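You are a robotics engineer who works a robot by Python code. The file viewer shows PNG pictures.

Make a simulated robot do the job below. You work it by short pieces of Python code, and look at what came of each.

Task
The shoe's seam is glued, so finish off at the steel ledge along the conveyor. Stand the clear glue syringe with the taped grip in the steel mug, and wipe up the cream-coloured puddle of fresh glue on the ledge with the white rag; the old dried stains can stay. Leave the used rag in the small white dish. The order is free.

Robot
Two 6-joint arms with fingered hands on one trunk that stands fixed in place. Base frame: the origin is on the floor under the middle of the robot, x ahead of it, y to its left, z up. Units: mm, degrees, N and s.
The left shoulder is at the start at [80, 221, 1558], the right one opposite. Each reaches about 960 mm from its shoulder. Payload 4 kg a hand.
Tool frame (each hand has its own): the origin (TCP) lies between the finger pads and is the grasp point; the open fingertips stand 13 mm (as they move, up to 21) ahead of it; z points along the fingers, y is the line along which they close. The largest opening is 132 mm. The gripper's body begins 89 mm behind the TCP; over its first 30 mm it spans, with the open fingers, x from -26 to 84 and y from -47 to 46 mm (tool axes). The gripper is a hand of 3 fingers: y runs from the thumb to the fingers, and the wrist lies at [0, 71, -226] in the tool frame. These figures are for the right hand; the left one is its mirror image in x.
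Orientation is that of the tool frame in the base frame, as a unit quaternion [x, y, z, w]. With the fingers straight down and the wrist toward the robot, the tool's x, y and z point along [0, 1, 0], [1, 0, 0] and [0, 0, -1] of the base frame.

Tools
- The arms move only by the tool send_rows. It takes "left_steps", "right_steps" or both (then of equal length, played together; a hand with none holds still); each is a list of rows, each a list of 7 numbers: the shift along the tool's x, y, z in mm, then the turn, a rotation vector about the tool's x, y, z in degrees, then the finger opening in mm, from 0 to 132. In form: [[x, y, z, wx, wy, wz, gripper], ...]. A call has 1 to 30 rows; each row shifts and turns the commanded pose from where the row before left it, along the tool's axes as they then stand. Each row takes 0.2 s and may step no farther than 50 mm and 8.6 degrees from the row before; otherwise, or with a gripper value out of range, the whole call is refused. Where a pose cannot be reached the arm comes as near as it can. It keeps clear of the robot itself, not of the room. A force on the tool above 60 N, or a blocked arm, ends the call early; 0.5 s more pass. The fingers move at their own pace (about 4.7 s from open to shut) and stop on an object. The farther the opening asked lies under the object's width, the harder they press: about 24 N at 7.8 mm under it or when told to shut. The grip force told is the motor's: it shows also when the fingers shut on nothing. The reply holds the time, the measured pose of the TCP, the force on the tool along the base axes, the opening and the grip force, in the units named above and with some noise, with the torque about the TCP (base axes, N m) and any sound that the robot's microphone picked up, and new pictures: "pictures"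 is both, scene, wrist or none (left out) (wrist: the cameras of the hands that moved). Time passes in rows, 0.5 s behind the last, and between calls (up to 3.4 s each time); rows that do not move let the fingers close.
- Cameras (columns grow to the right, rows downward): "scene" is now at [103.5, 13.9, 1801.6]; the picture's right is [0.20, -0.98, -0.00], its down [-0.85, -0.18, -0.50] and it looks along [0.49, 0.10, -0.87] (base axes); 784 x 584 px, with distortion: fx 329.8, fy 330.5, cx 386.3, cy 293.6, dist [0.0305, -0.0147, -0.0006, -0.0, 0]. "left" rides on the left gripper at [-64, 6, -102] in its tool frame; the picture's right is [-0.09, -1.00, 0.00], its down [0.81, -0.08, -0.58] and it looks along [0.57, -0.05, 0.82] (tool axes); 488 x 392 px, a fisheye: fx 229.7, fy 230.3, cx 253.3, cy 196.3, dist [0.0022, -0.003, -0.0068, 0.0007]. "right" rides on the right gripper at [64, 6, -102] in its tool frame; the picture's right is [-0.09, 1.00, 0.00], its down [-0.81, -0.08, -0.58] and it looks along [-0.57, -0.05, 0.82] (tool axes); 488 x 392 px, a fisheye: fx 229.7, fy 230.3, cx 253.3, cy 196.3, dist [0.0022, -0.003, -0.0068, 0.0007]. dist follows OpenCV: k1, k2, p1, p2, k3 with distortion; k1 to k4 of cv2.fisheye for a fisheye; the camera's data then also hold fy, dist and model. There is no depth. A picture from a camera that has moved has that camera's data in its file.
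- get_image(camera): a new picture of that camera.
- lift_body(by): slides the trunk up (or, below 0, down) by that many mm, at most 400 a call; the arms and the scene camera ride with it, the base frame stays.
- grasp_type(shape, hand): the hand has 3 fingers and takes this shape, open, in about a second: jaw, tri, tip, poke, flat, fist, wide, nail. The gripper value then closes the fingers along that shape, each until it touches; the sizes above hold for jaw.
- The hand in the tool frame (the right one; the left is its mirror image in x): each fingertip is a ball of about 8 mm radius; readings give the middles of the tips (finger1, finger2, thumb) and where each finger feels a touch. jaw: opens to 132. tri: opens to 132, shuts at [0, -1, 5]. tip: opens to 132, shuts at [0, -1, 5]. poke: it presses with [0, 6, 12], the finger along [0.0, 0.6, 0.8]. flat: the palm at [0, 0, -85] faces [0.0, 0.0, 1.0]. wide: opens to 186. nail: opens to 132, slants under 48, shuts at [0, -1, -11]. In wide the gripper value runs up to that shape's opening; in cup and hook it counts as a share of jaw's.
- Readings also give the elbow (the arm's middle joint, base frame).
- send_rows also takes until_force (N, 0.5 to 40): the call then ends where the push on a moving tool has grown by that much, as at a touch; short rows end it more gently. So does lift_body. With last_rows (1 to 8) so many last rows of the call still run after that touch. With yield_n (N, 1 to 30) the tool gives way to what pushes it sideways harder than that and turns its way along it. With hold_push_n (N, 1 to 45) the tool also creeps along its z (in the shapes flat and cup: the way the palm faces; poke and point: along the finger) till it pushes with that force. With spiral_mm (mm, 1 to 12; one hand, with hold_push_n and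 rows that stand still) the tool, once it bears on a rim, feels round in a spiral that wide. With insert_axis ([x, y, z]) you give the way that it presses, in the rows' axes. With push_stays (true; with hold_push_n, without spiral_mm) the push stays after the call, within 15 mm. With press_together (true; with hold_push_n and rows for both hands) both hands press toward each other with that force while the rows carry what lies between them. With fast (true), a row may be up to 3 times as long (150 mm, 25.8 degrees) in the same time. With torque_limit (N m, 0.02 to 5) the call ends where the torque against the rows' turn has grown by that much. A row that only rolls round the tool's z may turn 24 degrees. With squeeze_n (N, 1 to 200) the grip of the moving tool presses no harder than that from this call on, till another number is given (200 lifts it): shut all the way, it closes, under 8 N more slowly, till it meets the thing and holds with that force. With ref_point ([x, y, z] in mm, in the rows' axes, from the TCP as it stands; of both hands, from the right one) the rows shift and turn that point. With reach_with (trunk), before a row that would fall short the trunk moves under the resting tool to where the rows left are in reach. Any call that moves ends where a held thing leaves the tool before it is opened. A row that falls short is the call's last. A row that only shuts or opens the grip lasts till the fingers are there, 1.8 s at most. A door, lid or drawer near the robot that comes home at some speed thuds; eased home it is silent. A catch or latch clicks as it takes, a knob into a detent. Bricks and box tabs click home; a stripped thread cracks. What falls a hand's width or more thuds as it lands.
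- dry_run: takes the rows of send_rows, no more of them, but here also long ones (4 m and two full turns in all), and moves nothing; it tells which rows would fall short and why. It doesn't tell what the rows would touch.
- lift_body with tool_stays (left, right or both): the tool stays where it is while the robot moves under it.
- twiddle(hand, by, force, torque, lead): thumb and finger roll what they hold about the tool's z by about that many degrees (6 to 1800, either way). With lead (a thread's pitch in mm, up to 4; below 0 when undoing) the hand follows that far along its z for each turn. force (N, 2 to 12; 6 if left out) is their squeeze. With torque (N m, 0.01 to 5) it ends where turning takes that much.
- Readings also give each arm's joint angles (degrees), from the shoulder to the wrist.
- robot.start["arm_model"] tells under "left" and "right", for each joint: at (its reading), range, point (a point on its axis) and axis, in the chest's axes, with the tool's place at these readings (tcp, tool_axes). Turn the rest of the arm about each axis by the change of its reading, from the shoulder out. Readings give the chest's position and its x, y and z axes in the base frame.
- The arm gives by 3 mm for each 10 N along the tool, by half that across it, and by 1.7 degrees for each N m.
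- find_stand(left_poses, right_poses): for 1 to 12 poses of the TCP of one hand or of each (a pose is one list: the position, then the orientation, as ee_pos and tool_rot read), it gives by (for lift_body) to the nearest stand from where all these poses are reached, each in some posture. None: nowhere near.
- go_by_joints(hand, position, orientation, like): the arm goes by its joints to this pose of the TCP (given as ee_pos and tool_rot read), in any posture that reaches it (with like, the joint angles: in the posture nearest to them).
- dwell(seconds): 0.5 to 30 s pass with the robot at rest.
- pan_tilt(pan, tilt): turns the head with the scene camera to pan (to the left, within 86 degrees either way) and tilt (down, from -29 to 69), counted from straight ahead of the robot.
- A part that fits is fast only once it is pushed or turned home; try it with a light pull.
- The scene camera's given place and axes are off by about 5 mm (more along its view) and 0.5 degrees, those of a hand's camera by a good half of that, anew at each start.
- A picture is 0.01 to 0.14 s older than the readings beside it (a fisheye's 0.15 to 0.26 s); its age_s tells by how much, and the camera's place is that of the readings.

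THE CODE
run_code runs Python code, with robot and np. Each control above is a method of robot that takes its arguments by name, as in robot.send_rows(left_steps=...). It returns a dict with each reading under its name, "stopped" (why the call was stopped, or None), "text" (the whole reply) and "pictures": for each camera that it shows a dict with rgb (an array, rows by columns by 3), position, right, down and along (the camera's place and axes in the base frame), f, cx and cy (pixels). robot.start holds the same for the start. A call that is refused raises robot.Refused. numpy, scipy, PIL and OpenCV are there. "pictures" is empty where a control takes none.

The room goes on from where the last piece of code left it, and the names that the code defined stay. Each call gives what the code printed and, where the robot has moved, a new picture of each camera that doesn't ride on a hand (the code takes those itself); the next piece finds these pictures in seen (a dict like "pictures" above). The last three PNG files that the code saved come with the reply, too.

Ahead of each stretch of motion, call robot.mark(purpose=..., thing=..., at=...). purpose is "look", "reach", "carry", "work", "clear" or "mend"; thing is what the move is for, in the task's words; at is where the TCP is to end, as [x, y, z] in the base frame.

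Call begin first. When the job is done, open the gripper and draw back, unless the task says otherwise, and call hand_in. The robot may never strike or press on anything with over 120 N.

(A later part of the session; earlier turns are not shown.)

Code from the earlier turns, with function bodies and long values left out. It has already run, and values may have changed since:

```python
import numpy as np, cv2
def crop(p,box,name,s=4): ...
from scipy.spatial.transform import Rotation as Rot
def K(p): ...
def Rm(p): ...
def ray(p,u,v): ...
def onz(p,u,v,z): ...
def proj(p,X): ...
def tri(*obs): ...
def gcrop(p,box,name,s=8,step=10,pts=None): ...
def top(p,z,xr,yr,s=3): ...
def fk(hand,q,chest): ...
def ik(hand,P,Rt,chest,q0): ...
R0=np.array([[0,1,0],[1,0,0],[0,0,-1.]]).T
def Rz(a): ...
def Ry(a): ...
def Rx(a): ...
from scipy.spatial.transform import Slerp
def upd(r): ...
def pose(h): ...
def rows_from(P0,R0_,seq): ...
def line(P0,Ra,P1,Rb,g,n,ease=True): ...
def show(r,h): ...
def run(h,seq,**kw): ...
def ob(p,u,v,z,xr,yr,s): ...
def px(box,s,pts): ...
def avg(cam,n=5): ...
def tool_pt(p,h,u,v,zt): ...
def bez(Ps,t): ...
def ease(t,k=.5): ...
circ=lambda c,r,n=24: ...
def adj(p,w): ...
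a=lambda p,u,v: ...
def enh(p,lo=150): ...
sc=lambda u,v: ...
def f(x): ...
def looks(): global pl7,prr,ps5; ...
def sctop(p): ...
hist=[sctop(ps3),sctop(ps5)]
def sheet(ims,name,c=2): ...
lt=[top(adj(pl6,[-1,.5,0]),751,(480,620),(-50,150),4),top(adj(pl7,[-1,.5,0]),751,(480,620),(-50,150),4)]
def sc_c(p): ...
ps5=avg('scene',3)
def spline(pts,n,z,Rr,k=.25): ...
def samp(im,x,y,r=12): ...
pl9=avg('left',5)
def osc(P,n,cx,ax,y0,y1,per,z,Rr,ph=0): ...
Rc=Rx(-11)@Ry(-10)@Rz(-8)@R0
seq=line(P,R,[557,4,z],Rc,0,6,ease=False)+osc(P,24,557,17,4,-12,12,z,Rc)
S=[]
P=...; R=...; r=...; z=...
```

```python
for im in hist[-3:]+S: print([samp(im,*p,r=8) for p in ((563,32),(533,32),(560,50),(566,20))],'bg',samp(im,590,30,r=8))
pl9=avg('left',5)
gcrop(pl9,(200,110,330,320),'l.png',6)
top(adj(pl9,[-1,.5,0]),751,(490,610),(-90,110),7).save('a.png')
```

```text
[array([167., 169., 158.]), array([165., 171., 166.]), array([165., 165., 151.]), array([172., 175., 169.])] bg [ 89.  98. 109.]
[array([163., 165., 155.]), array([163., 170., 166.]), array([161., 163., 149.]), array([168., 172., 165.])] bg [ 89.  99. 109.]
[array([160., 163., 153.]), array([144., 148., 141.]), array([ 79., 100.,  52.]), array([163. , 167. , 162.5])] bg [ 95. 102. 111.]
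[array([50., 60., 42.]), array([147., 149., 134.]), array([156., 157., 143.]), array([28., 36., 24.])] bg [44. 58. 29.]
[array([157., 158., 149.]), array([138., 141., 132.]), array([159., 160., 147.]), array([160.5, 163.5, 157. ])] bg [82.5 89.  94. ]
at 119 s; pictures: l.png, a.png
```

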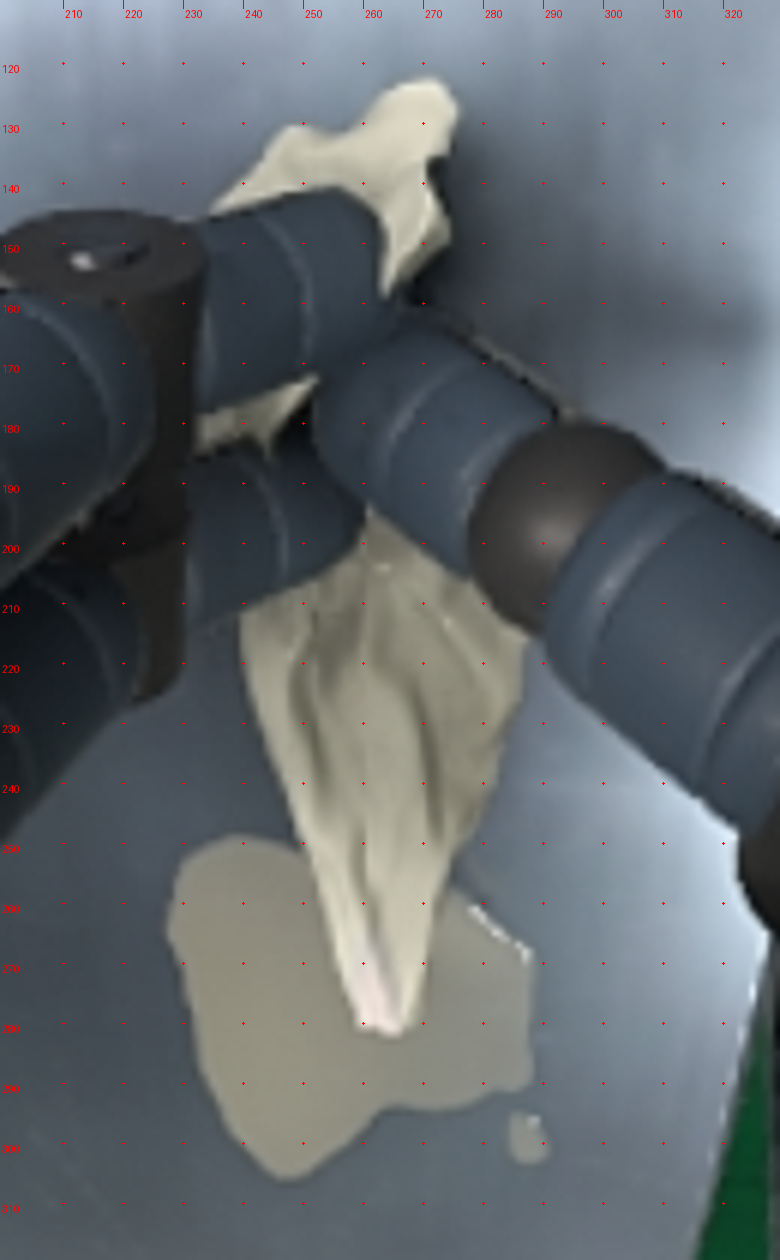

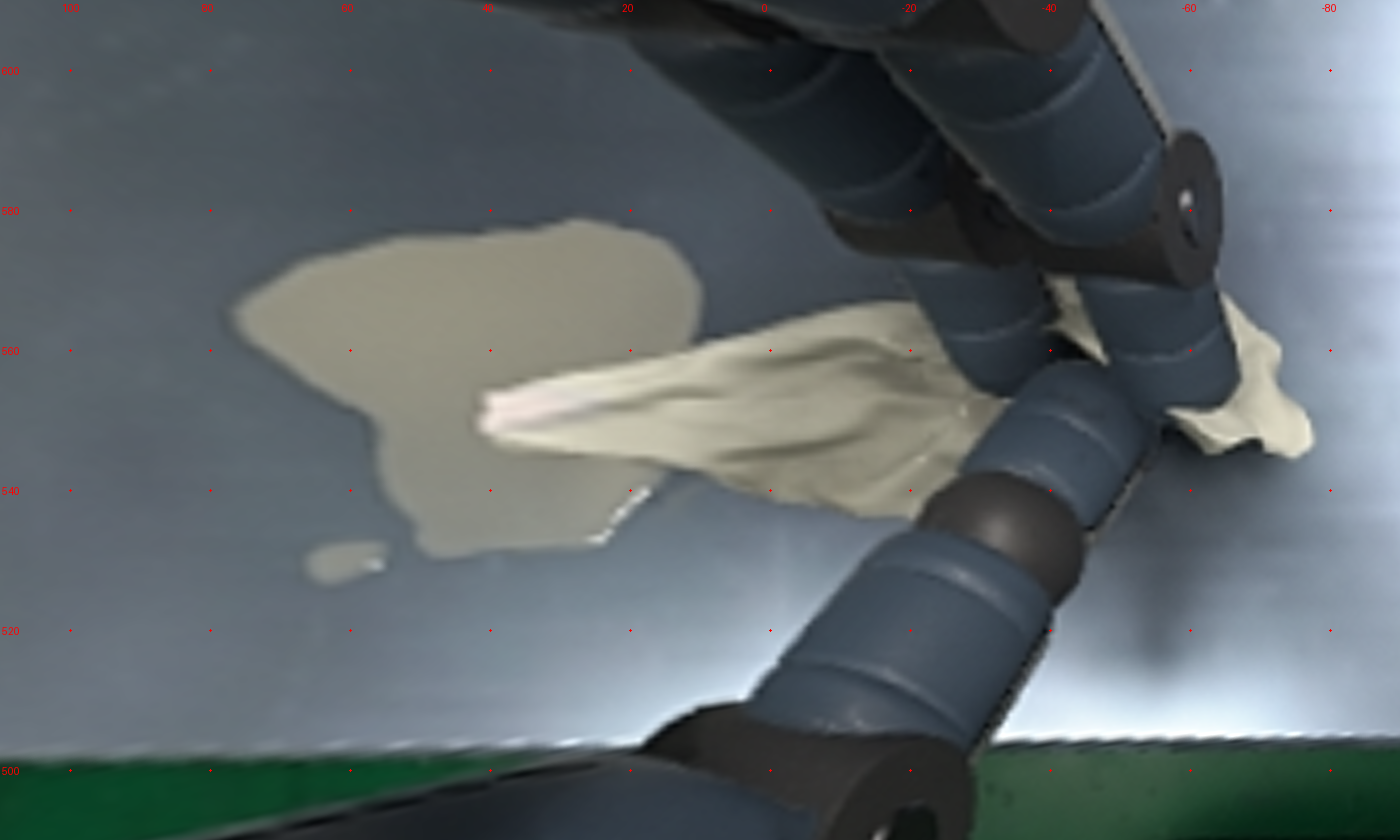

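```python
robot.mark(purpose='mend',thing='white rag',at=[550,-12,767])
Rp=Rz(12)@Ry(-4)@R0
P,R=pose('left')
sl=Slerp([0,1],Rot.from_matrix([R,Rp]));n=6
seq=[(P,R,14)]+[(bez([P,P+[0,0,24],[550,-12,796],[550,-12,776]],ease(i/n,.3)),sl(i/n).as_matrix(),14 if i<4 else 4) for i in range(1,n+1)]
r=run('left',seq)
pa=robot.get_image(camera='left')['pictures']['left'];gcrop(pa,(180,40,350,300),'l.png',5)
sheet([top(adj(pa,[-1,.5,0]),754,(490,610),(-100,100),4),top(sc_c(avg('scene',3)),754,(490,610),(-100,100),4)],'a.png')
```

```text
stopped None t 121.3
  left_ee_pos [551.2, -12.3, 775.7]
  left_tool_rot [0.628, 0.777, 0.022, 0.022]
  left_ft_force [0.8, 0.1, 0.4]
  left_ft_torque [0.02, 0.03, -0.01]
  left_grip_width 2.9
  left_grip_force 0.1
  left_shape jaw
  left_fingertips [[-11.6, 5.9, 4.6], [12.0, 5.9, 4.3], [-0.6, -7.0, 1.6]]
  left_joint angles [-22.7, 36.2, 0.0, 36.8, 20.5, -103.1, 33.8]
  left_elbow [309.4, 123.0, 1140.4]
  left joints allow a turn about the tool's z of [210.0, -130.0]
  chest [2.4, -0.7, 1423.2]
["left joints allow a turn about the tool's z of: [210.0, -130.0]"]
at 121 s; pictures: scene, l.png, a.png
```

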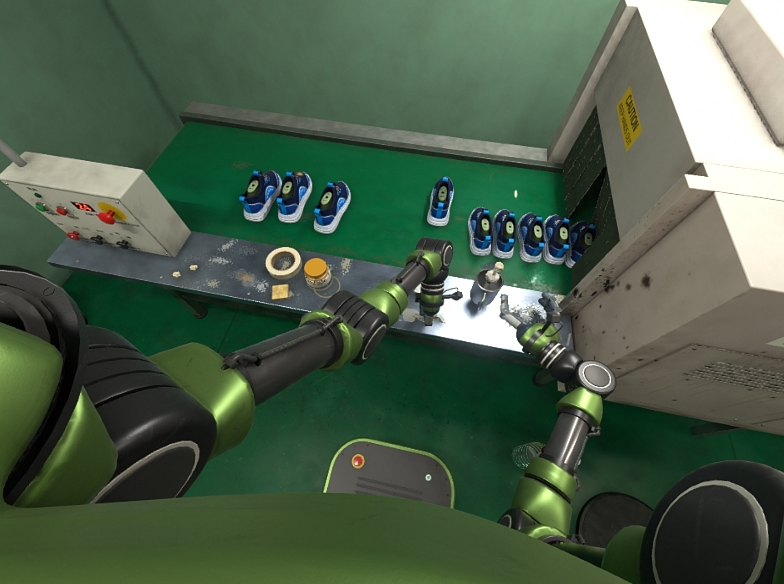

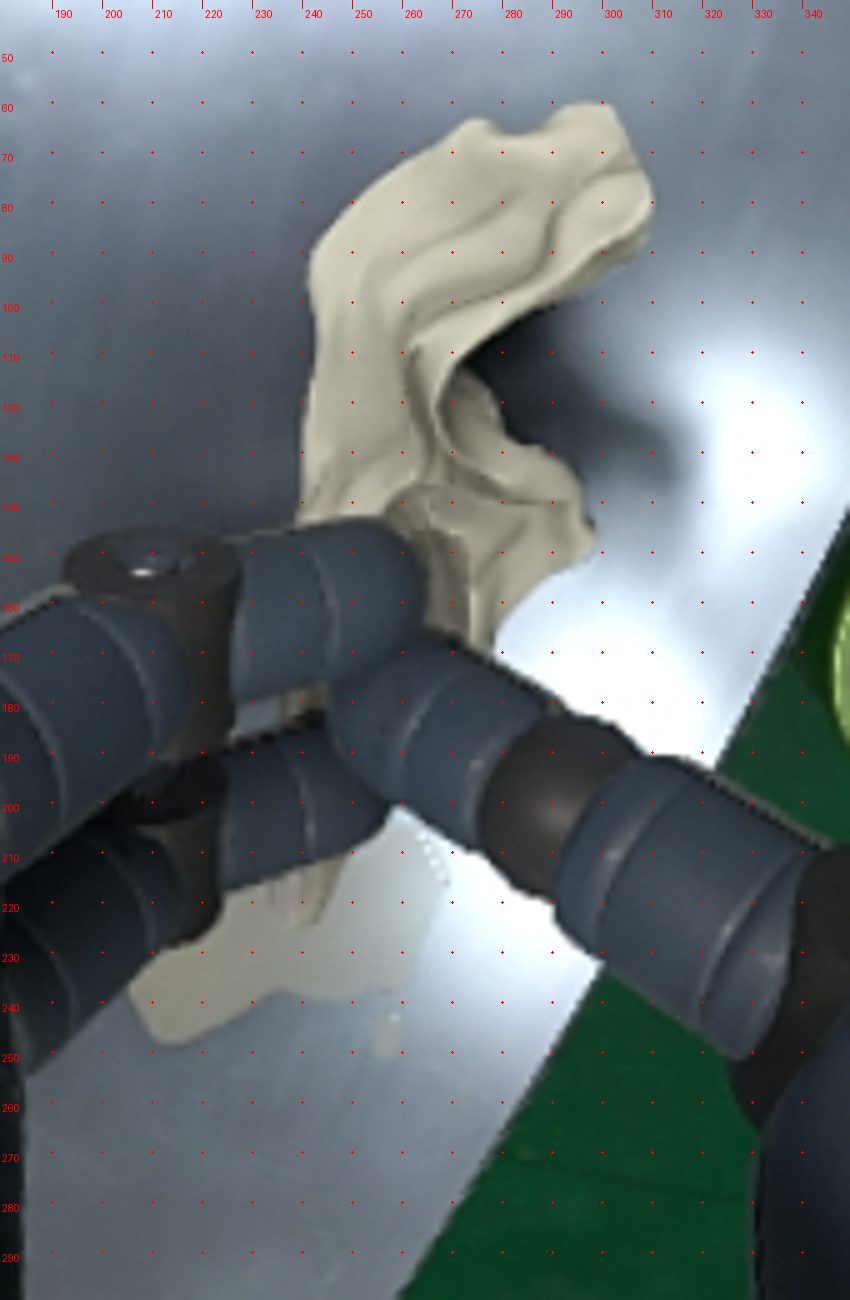

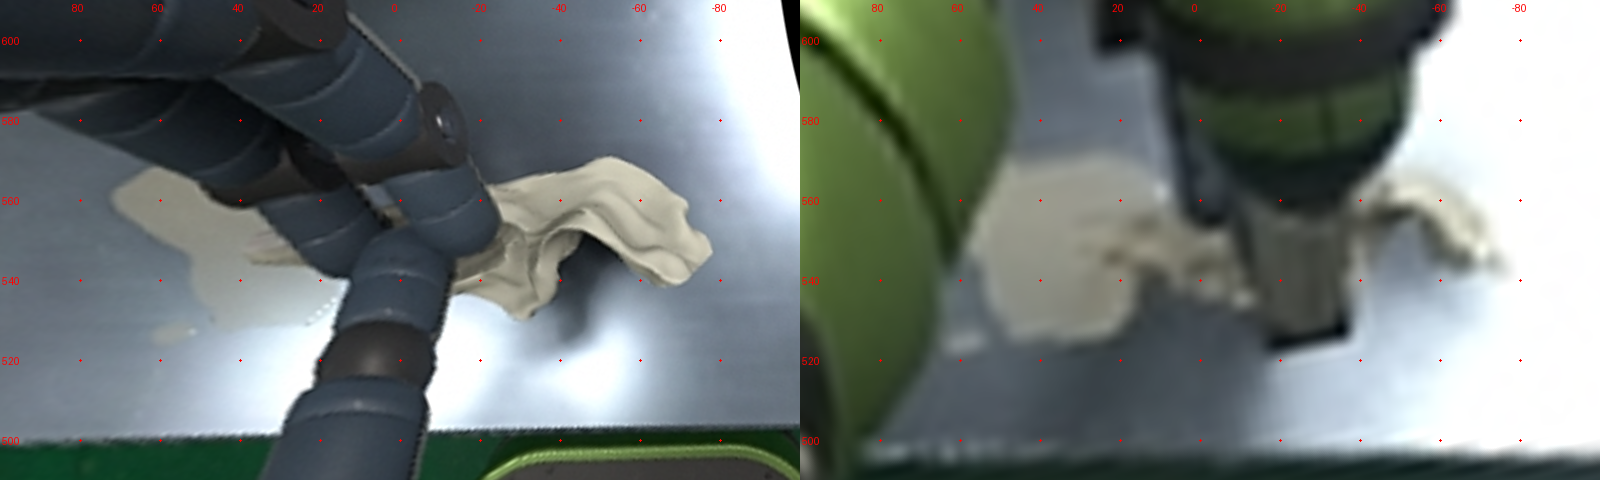

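```python
robot.mark(purpose='work',thing='puddle of fresh glue',at=[540,-20,766])
P,R=pose('left')
r=run('left',line(P,R,[550,-14,762],Rp,4,4,ease=False),until_force=3)
P,R=pose('left')
r=run('left',[(p,Rr,4) for p,Rr,g in spline([P[:2],[560,15],[562,45],[556,68]],28,P[2]-1,Rp)],hold_push_n=10)
pa=robot.get_image(camera='left')['pictures']['left'];A1=top(adj(pa,[-1,.5,0]),751,(480,620),(-50,150),4);A2=sctop(avg('scene',3))
P,R=pose('left')
r=run('left',[(p,Rr,4) for p,Rr,g in spline([P[:2],[541,62],[538,30],[540,-20]],28,P[2],Rp)],hold_push_n=10)
looks();hist.append(sctop(ps5));lt.append(top(adj(pl7,[-1,.5,0]),751,(480,620),(-50,150),4))
sheet([A2,hist[-1],A1,lt[-1]],'a.png')
```

```text
stopped stopped in row 4 (left hand): the force on the tool changed by as much as was asked; the commanded pose now lies on the row's line, as far along as the tool got t 122.8
  left_ee_pos [550.3, -13.3, 765.5]
  left_tool_rot [0.63, 0.776, 0.029, 0.021]
  left_ft_force [-0.4, 0.5, 1.1]
  left_ft_torque [-0.01, 0.01, 0.0]
  left_grip_width 2.9
  left_grip_force 0.1
  left_shape jaw
  left_fingertips [[-11.7, 10.0, 4.3], [12.1, 9.7, 4.7], [0.6, -10.4, 4.2]]
  left_joint angles [-23.2, 37.2, 0.0, 33.3, 20.0, -100.5, 33.5]
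  left_elbow [316.1, 121.3, 1145.7]
  left joints allow a turn about the tool's z of [210.0, -130.0]
  chest [2.4, -0.8, 1423.2]
["left joints allow a turn about the tool's z of: [210.0, -130.0]", "stopped in row 4 (left hand): the force on the tool changed by as much as was asked; the commanded pose now lies on the row's line, as far along as the tool got"]
path 84 [550.3 -13.3] [562.5  68. ]
stopped None t 128.9
  left_ee_pos [556.7, 64.3, 765.1]
  left_tool_rot [0.629, 0.776, 0.025, 0.024]
  left_ft_force [1.5, -3.1, 10.6]
  left_ft_torque [-0.05, 0.13, 0.06]
  left_grip_width 3.7
  left_grip_force 0.0
  left_shape jaw
  left_fingertips [[-11.7, 10.0, 4.3], [12.1, 9.7, 4.7], [-0.4, -10.8, 3.9]]
  left_touch [None, None, [1.3, -12.2, 15.2]]
  left_joint angles [-15.0, 31.7, 0.0, 43.0, 16.4, -106.7, 27.1]
  left_elbow [303.6, 159.9, 1122.7]
  left joints allow a turn about the tool's z of [200.0, -140.0]
  chest [1.9, -1.6, 1422.7]
["left joints allow a turn about the tool's z of: [200.0, -140.0]"]
path 99 [537.4 -20. ] [556.7  64.8]
stopped None t 135.2
  left_ee_pos [540.3, -15.7, 765.4]
  left_tool_rot [0.629, 0.777, 0.029, 0.019]
  left_ft_force [-0.6, 4.7, 13.6]
  left_ft_torque [0.04, 0.11, -0.08]
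  left_grip_width 3.7
  left_grip_force 0.1
  left_shape jaw
  left_fingertips [[-11.7, 10.0, 4.3], [12.1, 9.7, 4.7], [-0.3, -10.6, 3.4]]
  left_touch [None, None, [-3.2, -11.1, 14.6]]
  left_joint angles [-23.8, 35.3, 0.0, 36.5, 20.3, -101.8, 34.7]
  left_elbow [305.4, 124.2, 1141.1]
  left joints allow a turn about the tool's z of [210.0, -130.0]
  chest [1.4, -0.5, 1422.9]
["left joints allow a turn about the tool's z of: [210.0, -130.0]"]
at 135 s; pictures: scene, l.png, r.png, a.png
```

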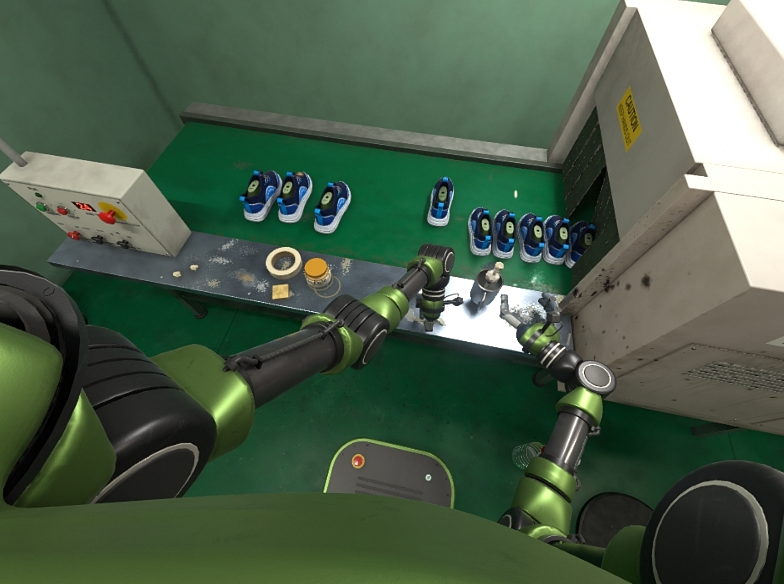

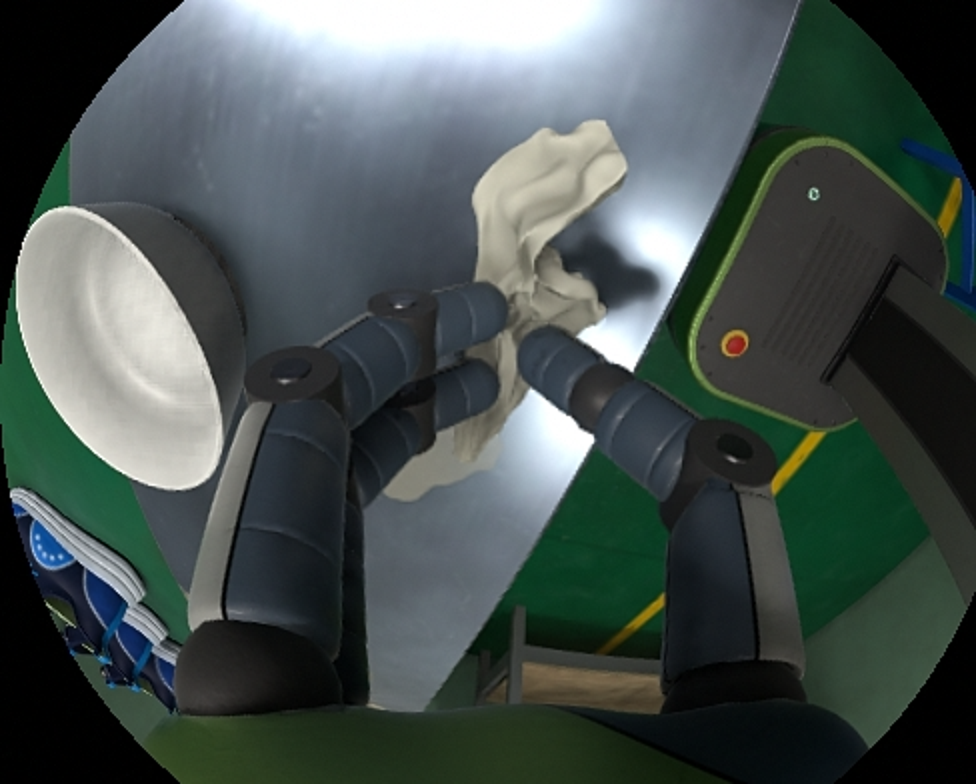

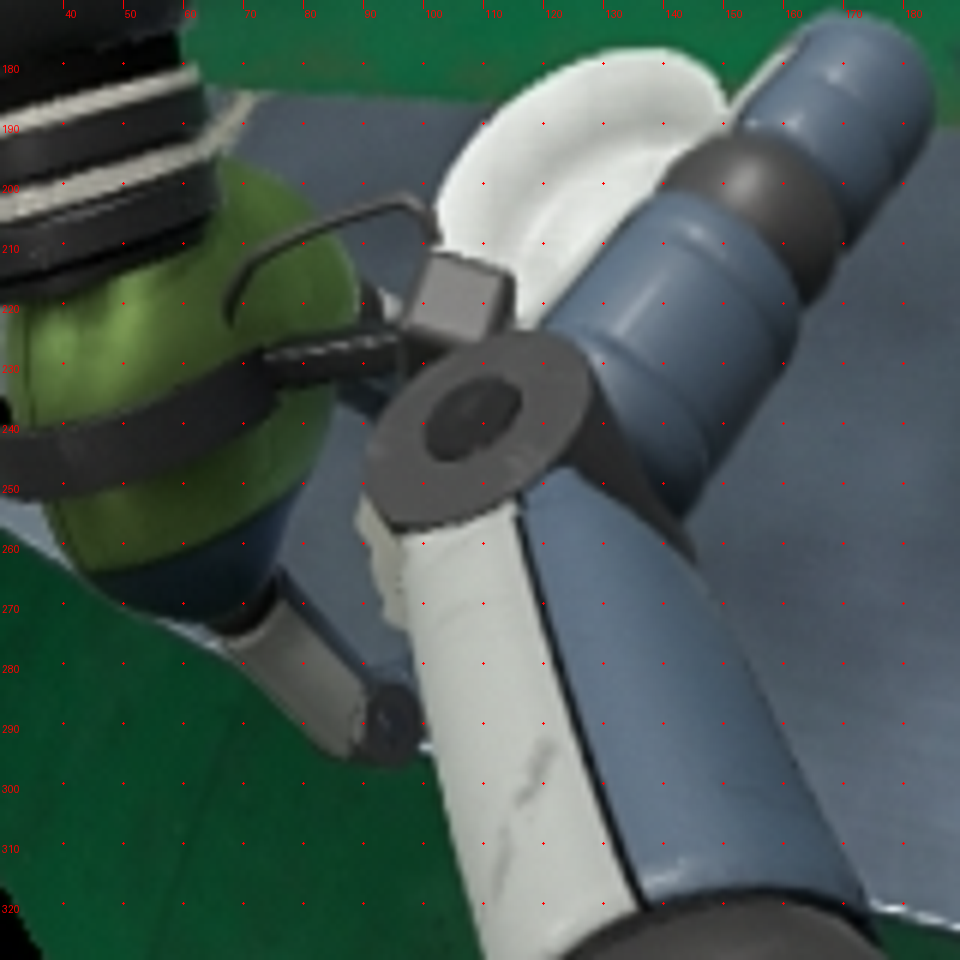

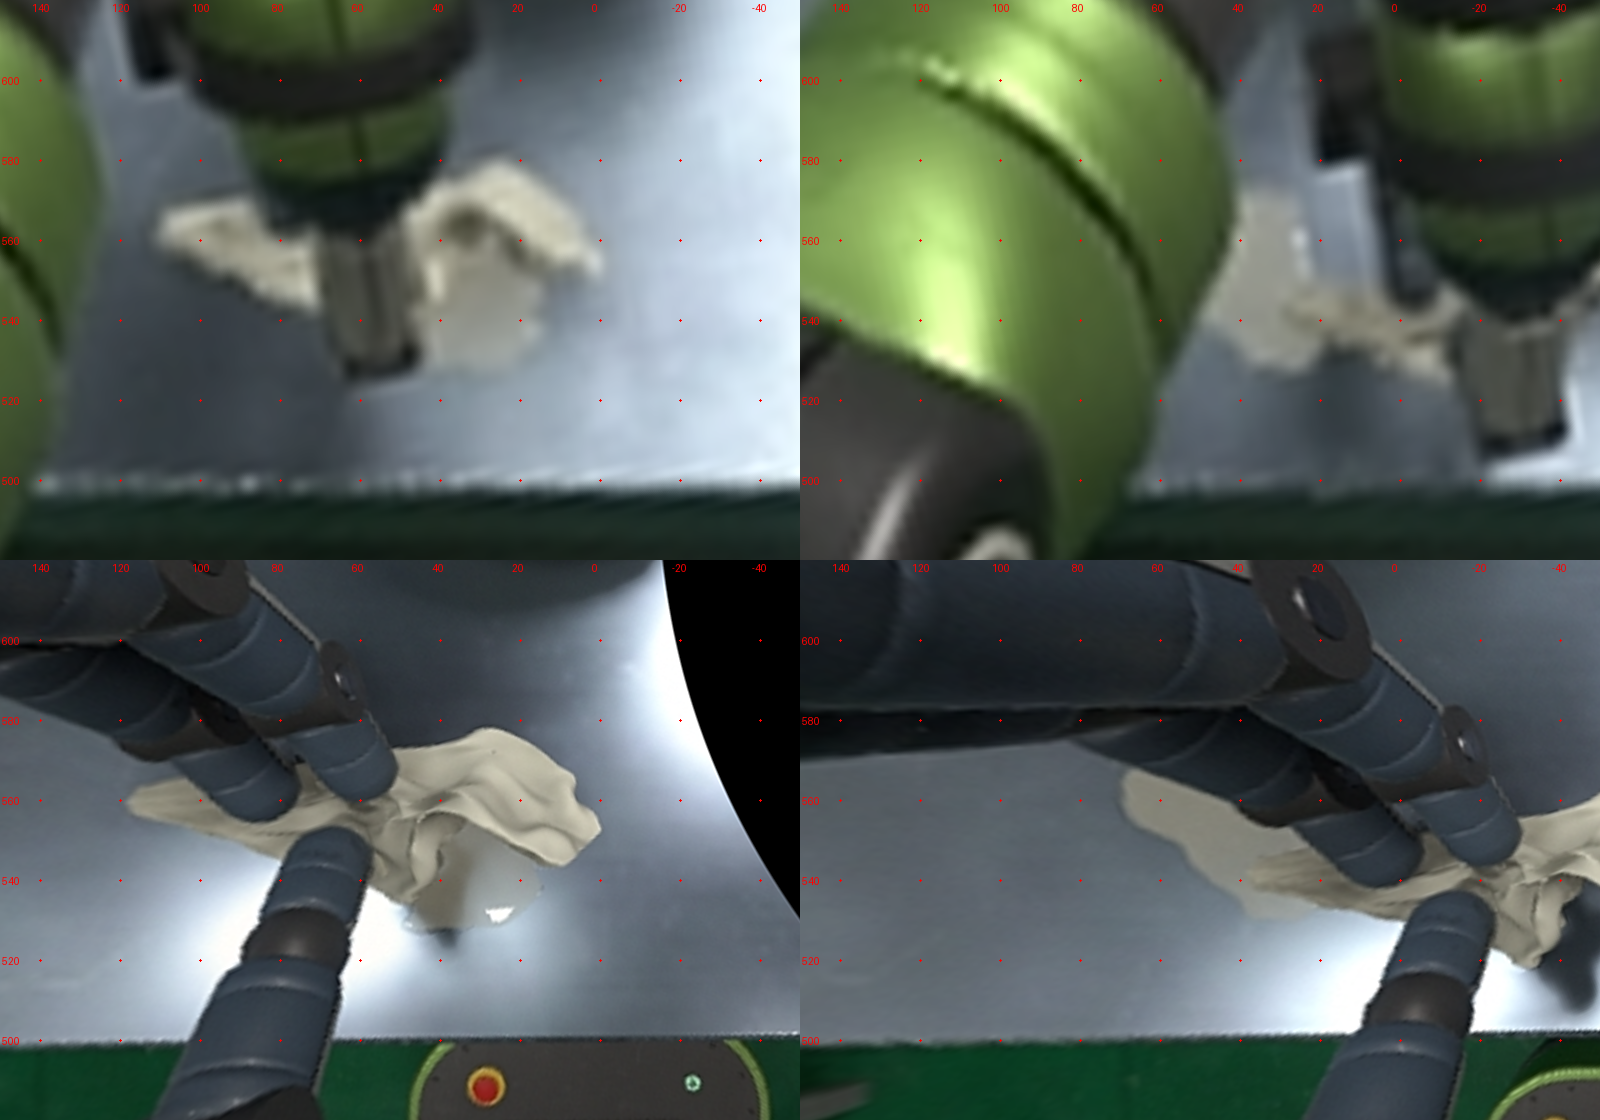

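```python
robot.mark(purpose='work',thing='puddle of fresh glue',at=[556,125,766])
def wipe(pts,n=30,F=9,Rr=None,g=4):
    P,R=pose('left')
    seq=[(p,Rq,g) for p,Rq,_ in spline([P[:2]]+pts,n,P[2],Rp if Rr is None else Rr,k=.1)]
    rows=rows_from(P,R,seq);t=robot.dry_run(left_steps=rows)['text']
    assert 'fall short' not in t,t
    r=upd(robot.send_rows(left_steps=rows,hold_push_n=F));print(r['stopped'],r['clock'],r['left_ee_pos'],r['left_ft_force'],r.get('left_touch'));return r
wipe([[545,25],[542,55],[553,76],[564,58],[559,34]])
wipe([[543,36],[544,60],[556,76],[564,55],[558,34]])
wipe([[544,38],[548,62],[563,64],[560,40],[552,50],[555,90],[556,125]])
looks();hist.append(sctop(ps5));lt.append(top(adj(pl7,[-1,.5,0]),751,(480,620),(-50,150),4))
sheet([hist[-4],hist[-1],lt[-3],lt[-1]],'a.png')
for im in (hist[-4],hist[-1]): print([samp(im,*p,r=8) for p in ((550,50),(563,32),(560,50))])
```

```text
path 143 [540.3 -15.7] [564.3  76. ]
None 141.8 [559.9, 33.8, 764.4] [2.8, 2.1, 9.6] [None, None, [0.2, -8.9, 13.6]]
path 109 [540.7  33.3] [564.   76.1]
None 148.4 [557.9, 34.3, 765.3] [3.2, 2.4, 8.9] [None, None, [0.5, -11.0, 13.7]]
path 173 [542.2  34.2] [564.8 125. ]
None 155.1 [555.4, 122.9, 764.1] [0.5, -2.5, 7.1] [None, None, [0.8, -11.1, 14.1]]
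[array([157., 159., 148.]), array([163., 165., 155.]), array([161., 163., 149.])]
[array([153., 157., 149.]), array([158., 161., 156.]), array([153., 156., 146.])]
at 155 s; pictures: scene, l.png, r.png, a.png
```

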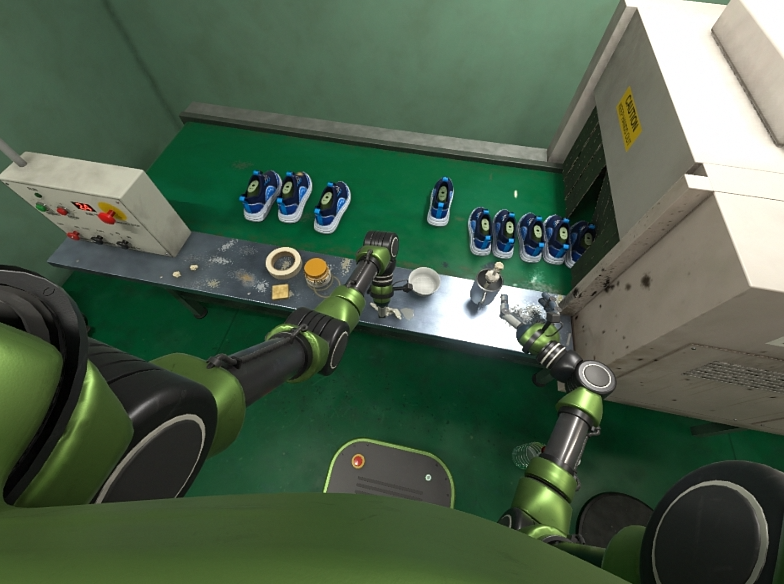

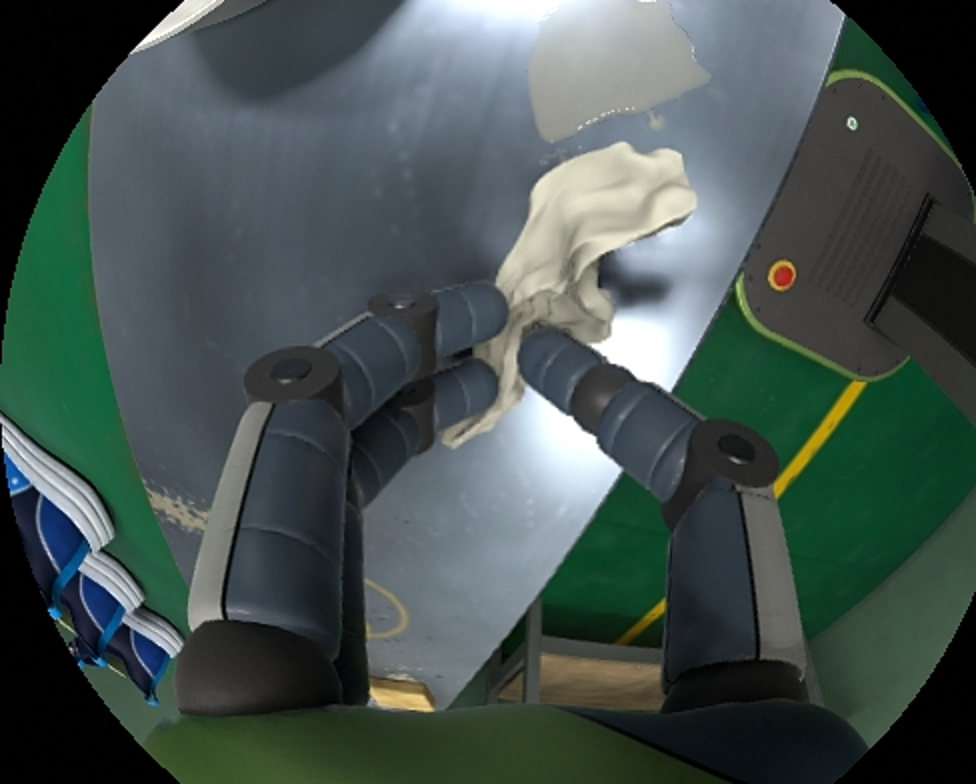

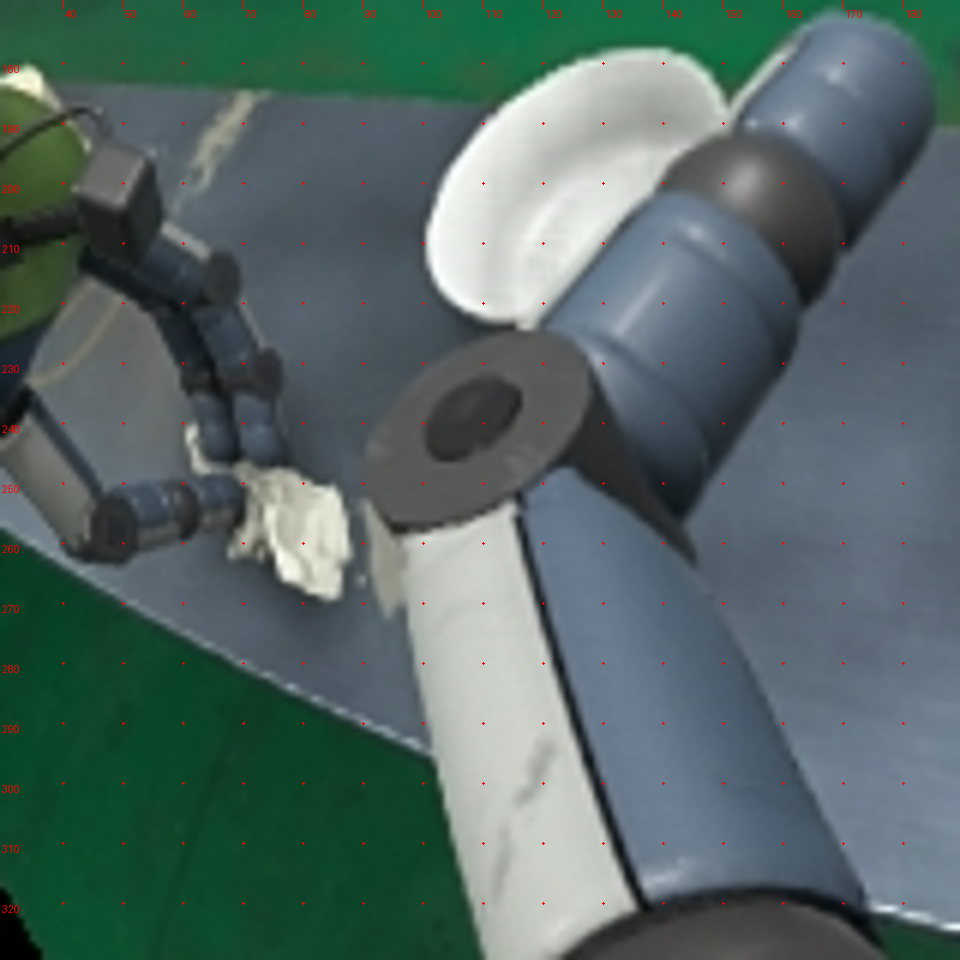

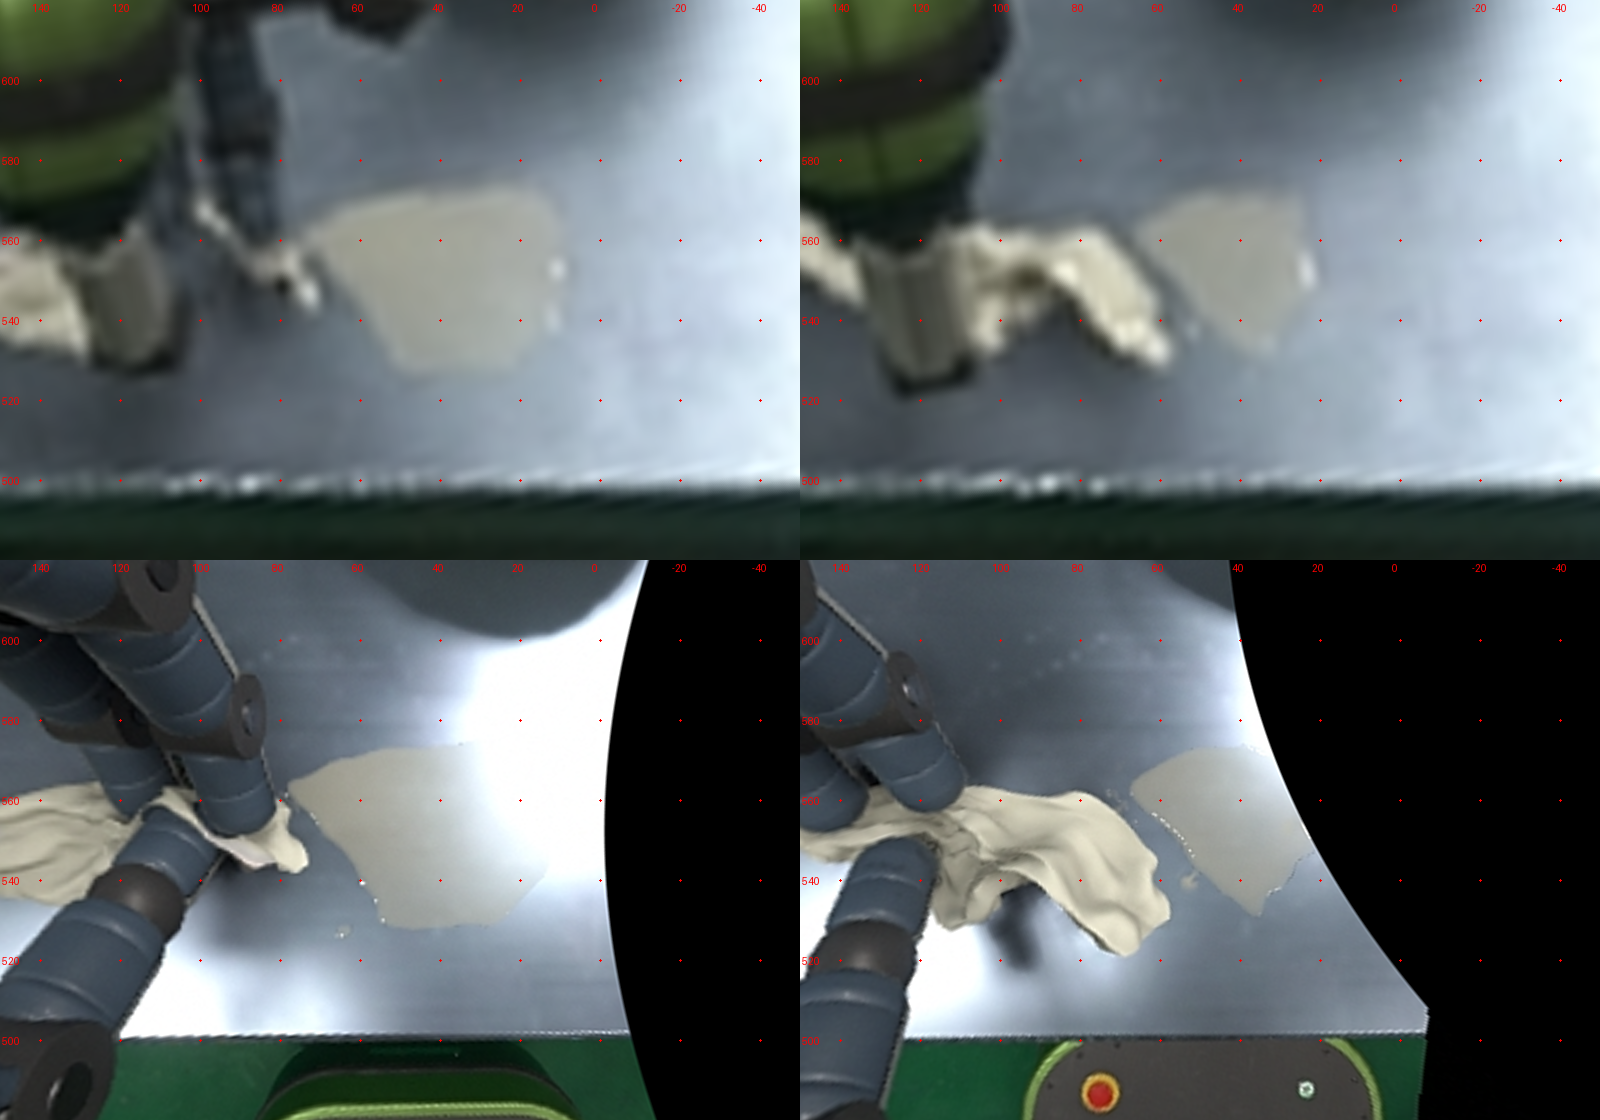

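```python
robot.mark(purpose='work',thing='puddle of fresh glue',at=[561,56,765])
wipe([[560,90],[561,56]],n=8,F=6)
D=[top(adj(avg('left',2),[-1,.5,0]),751,(500,600),(-20,110),6)]
for i in range(2):
    r=upd(robot.dwell(seconds=10));print(r['clock'],r.get('left_mean force'))
    D.append(top(adj(avg('left',2),[-1,.5,0]),751,(500,600),(-20,110),6))
D.append(top(sc_c(avg('scene',3)),750,(500,600),(-20,110),6))
sheet(D,'a.png')
```

```text
path 67 [555.4  56. ] [561.  122.9]
None 157.3 [559.8, 57.4, 766.7] [0.2, 1.2, 6.6] [None, None, [-1.5, -13.1, 15.6]]
167.3 [-1.11, 1.69, 6.5]
177.3 [-0.99, 1.48, 6.42]
at 177 s; pictures: scene, a.png
```

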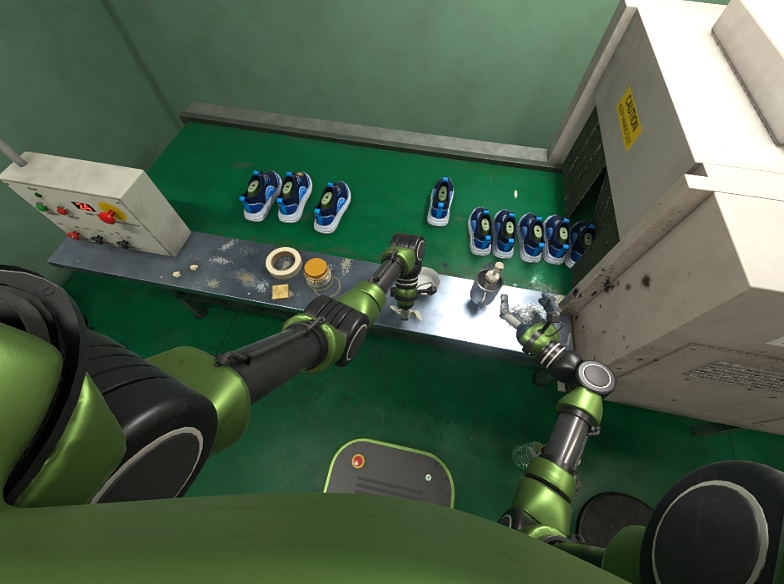

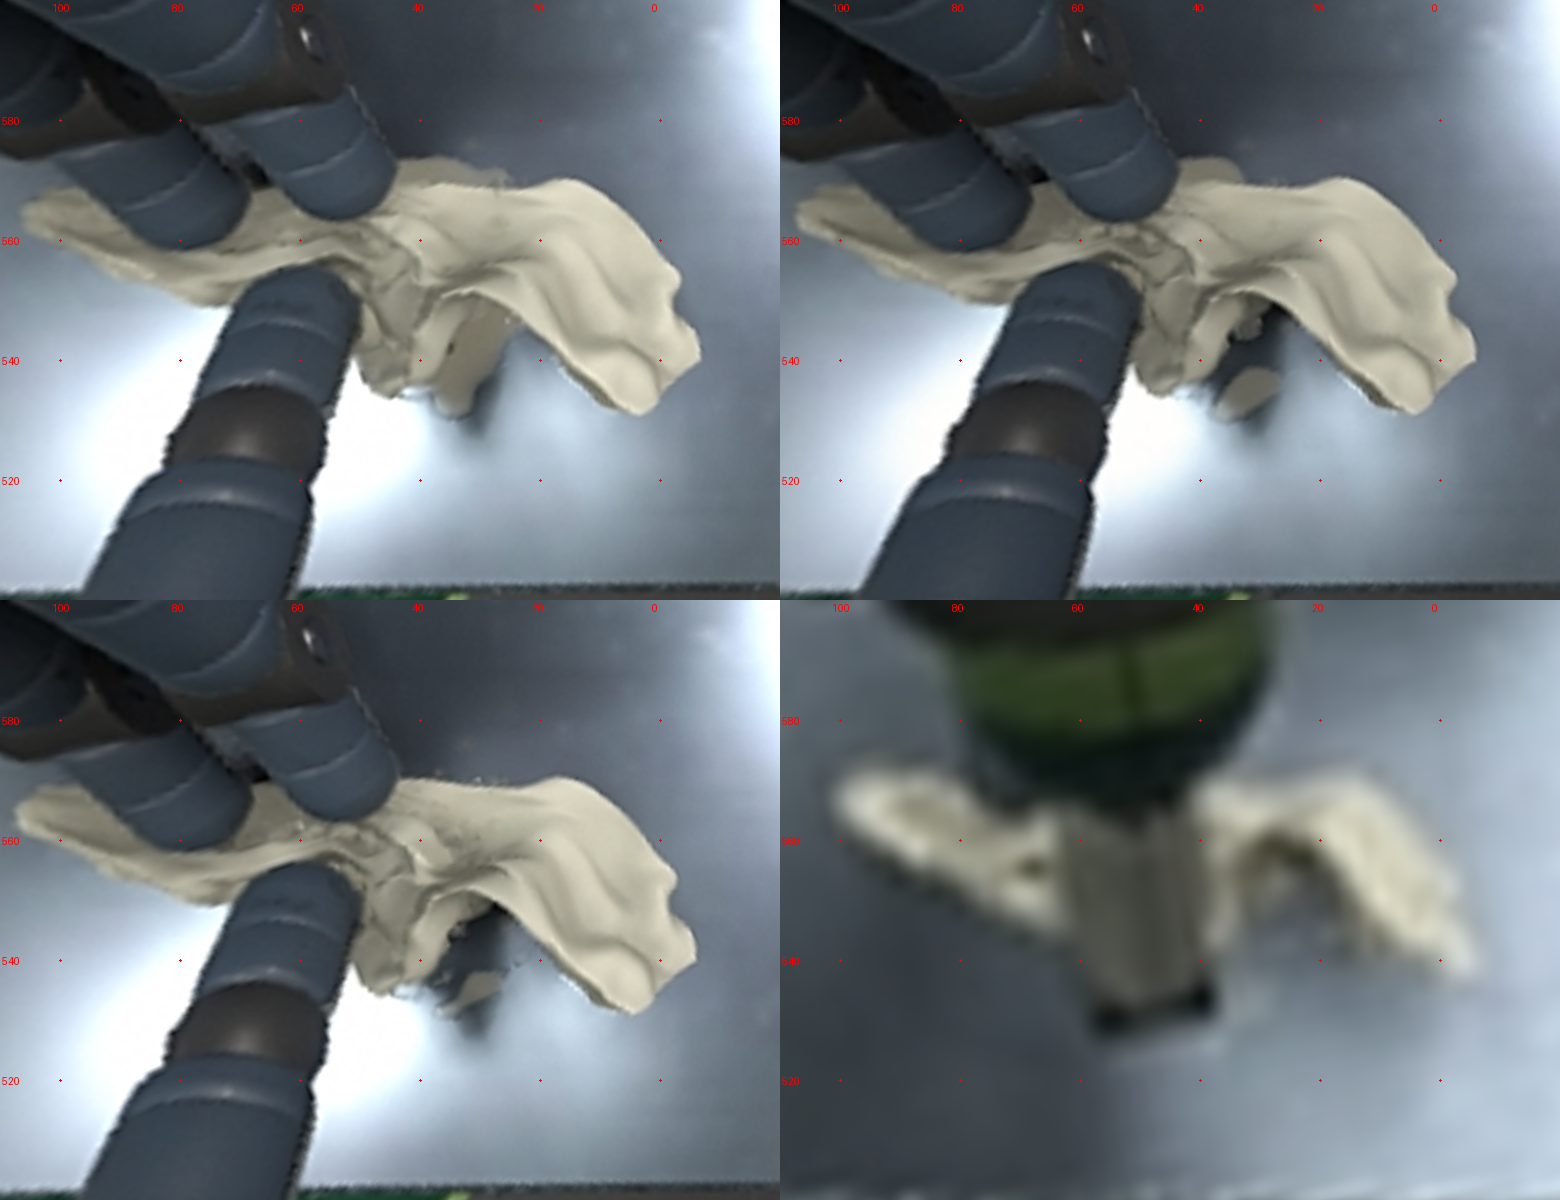

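```python
robot.mark(purpose='work',thing='puddle of fresh glue',at=[543,42,765])
wipe([[552,47],[543,42]],n=6,F=6)
D=[top(adj(avg('left',2),[-1,.5,0]),751,(500,600),(-20,110),6),top(sc_c(avg('scene',3)),750,(500,600),(-20,110),6)]
r=upd(robot.dwell(seconds=12));print(r['clock'],r.get('left_mean force'))
D+=[top(adj(avg('left',2),[-1,.5,0]),751,(500,600),(-20,110),6),top(sc_c(avg('scene',3)),750,(500,600),(-20,110),6)]
sheet(D,'a.png')
```

```text
path 23 [543.  42.] [559.4  56.9]
None 179.0 [544.2, 42.7, 766.3] [2.1, 1.0, 9.0] [None, None, [1.7, -9.5, 13.3]]
191.0 [0.58, 0.32, 5.4]
at 191 s; pictures: scene, a.png
```

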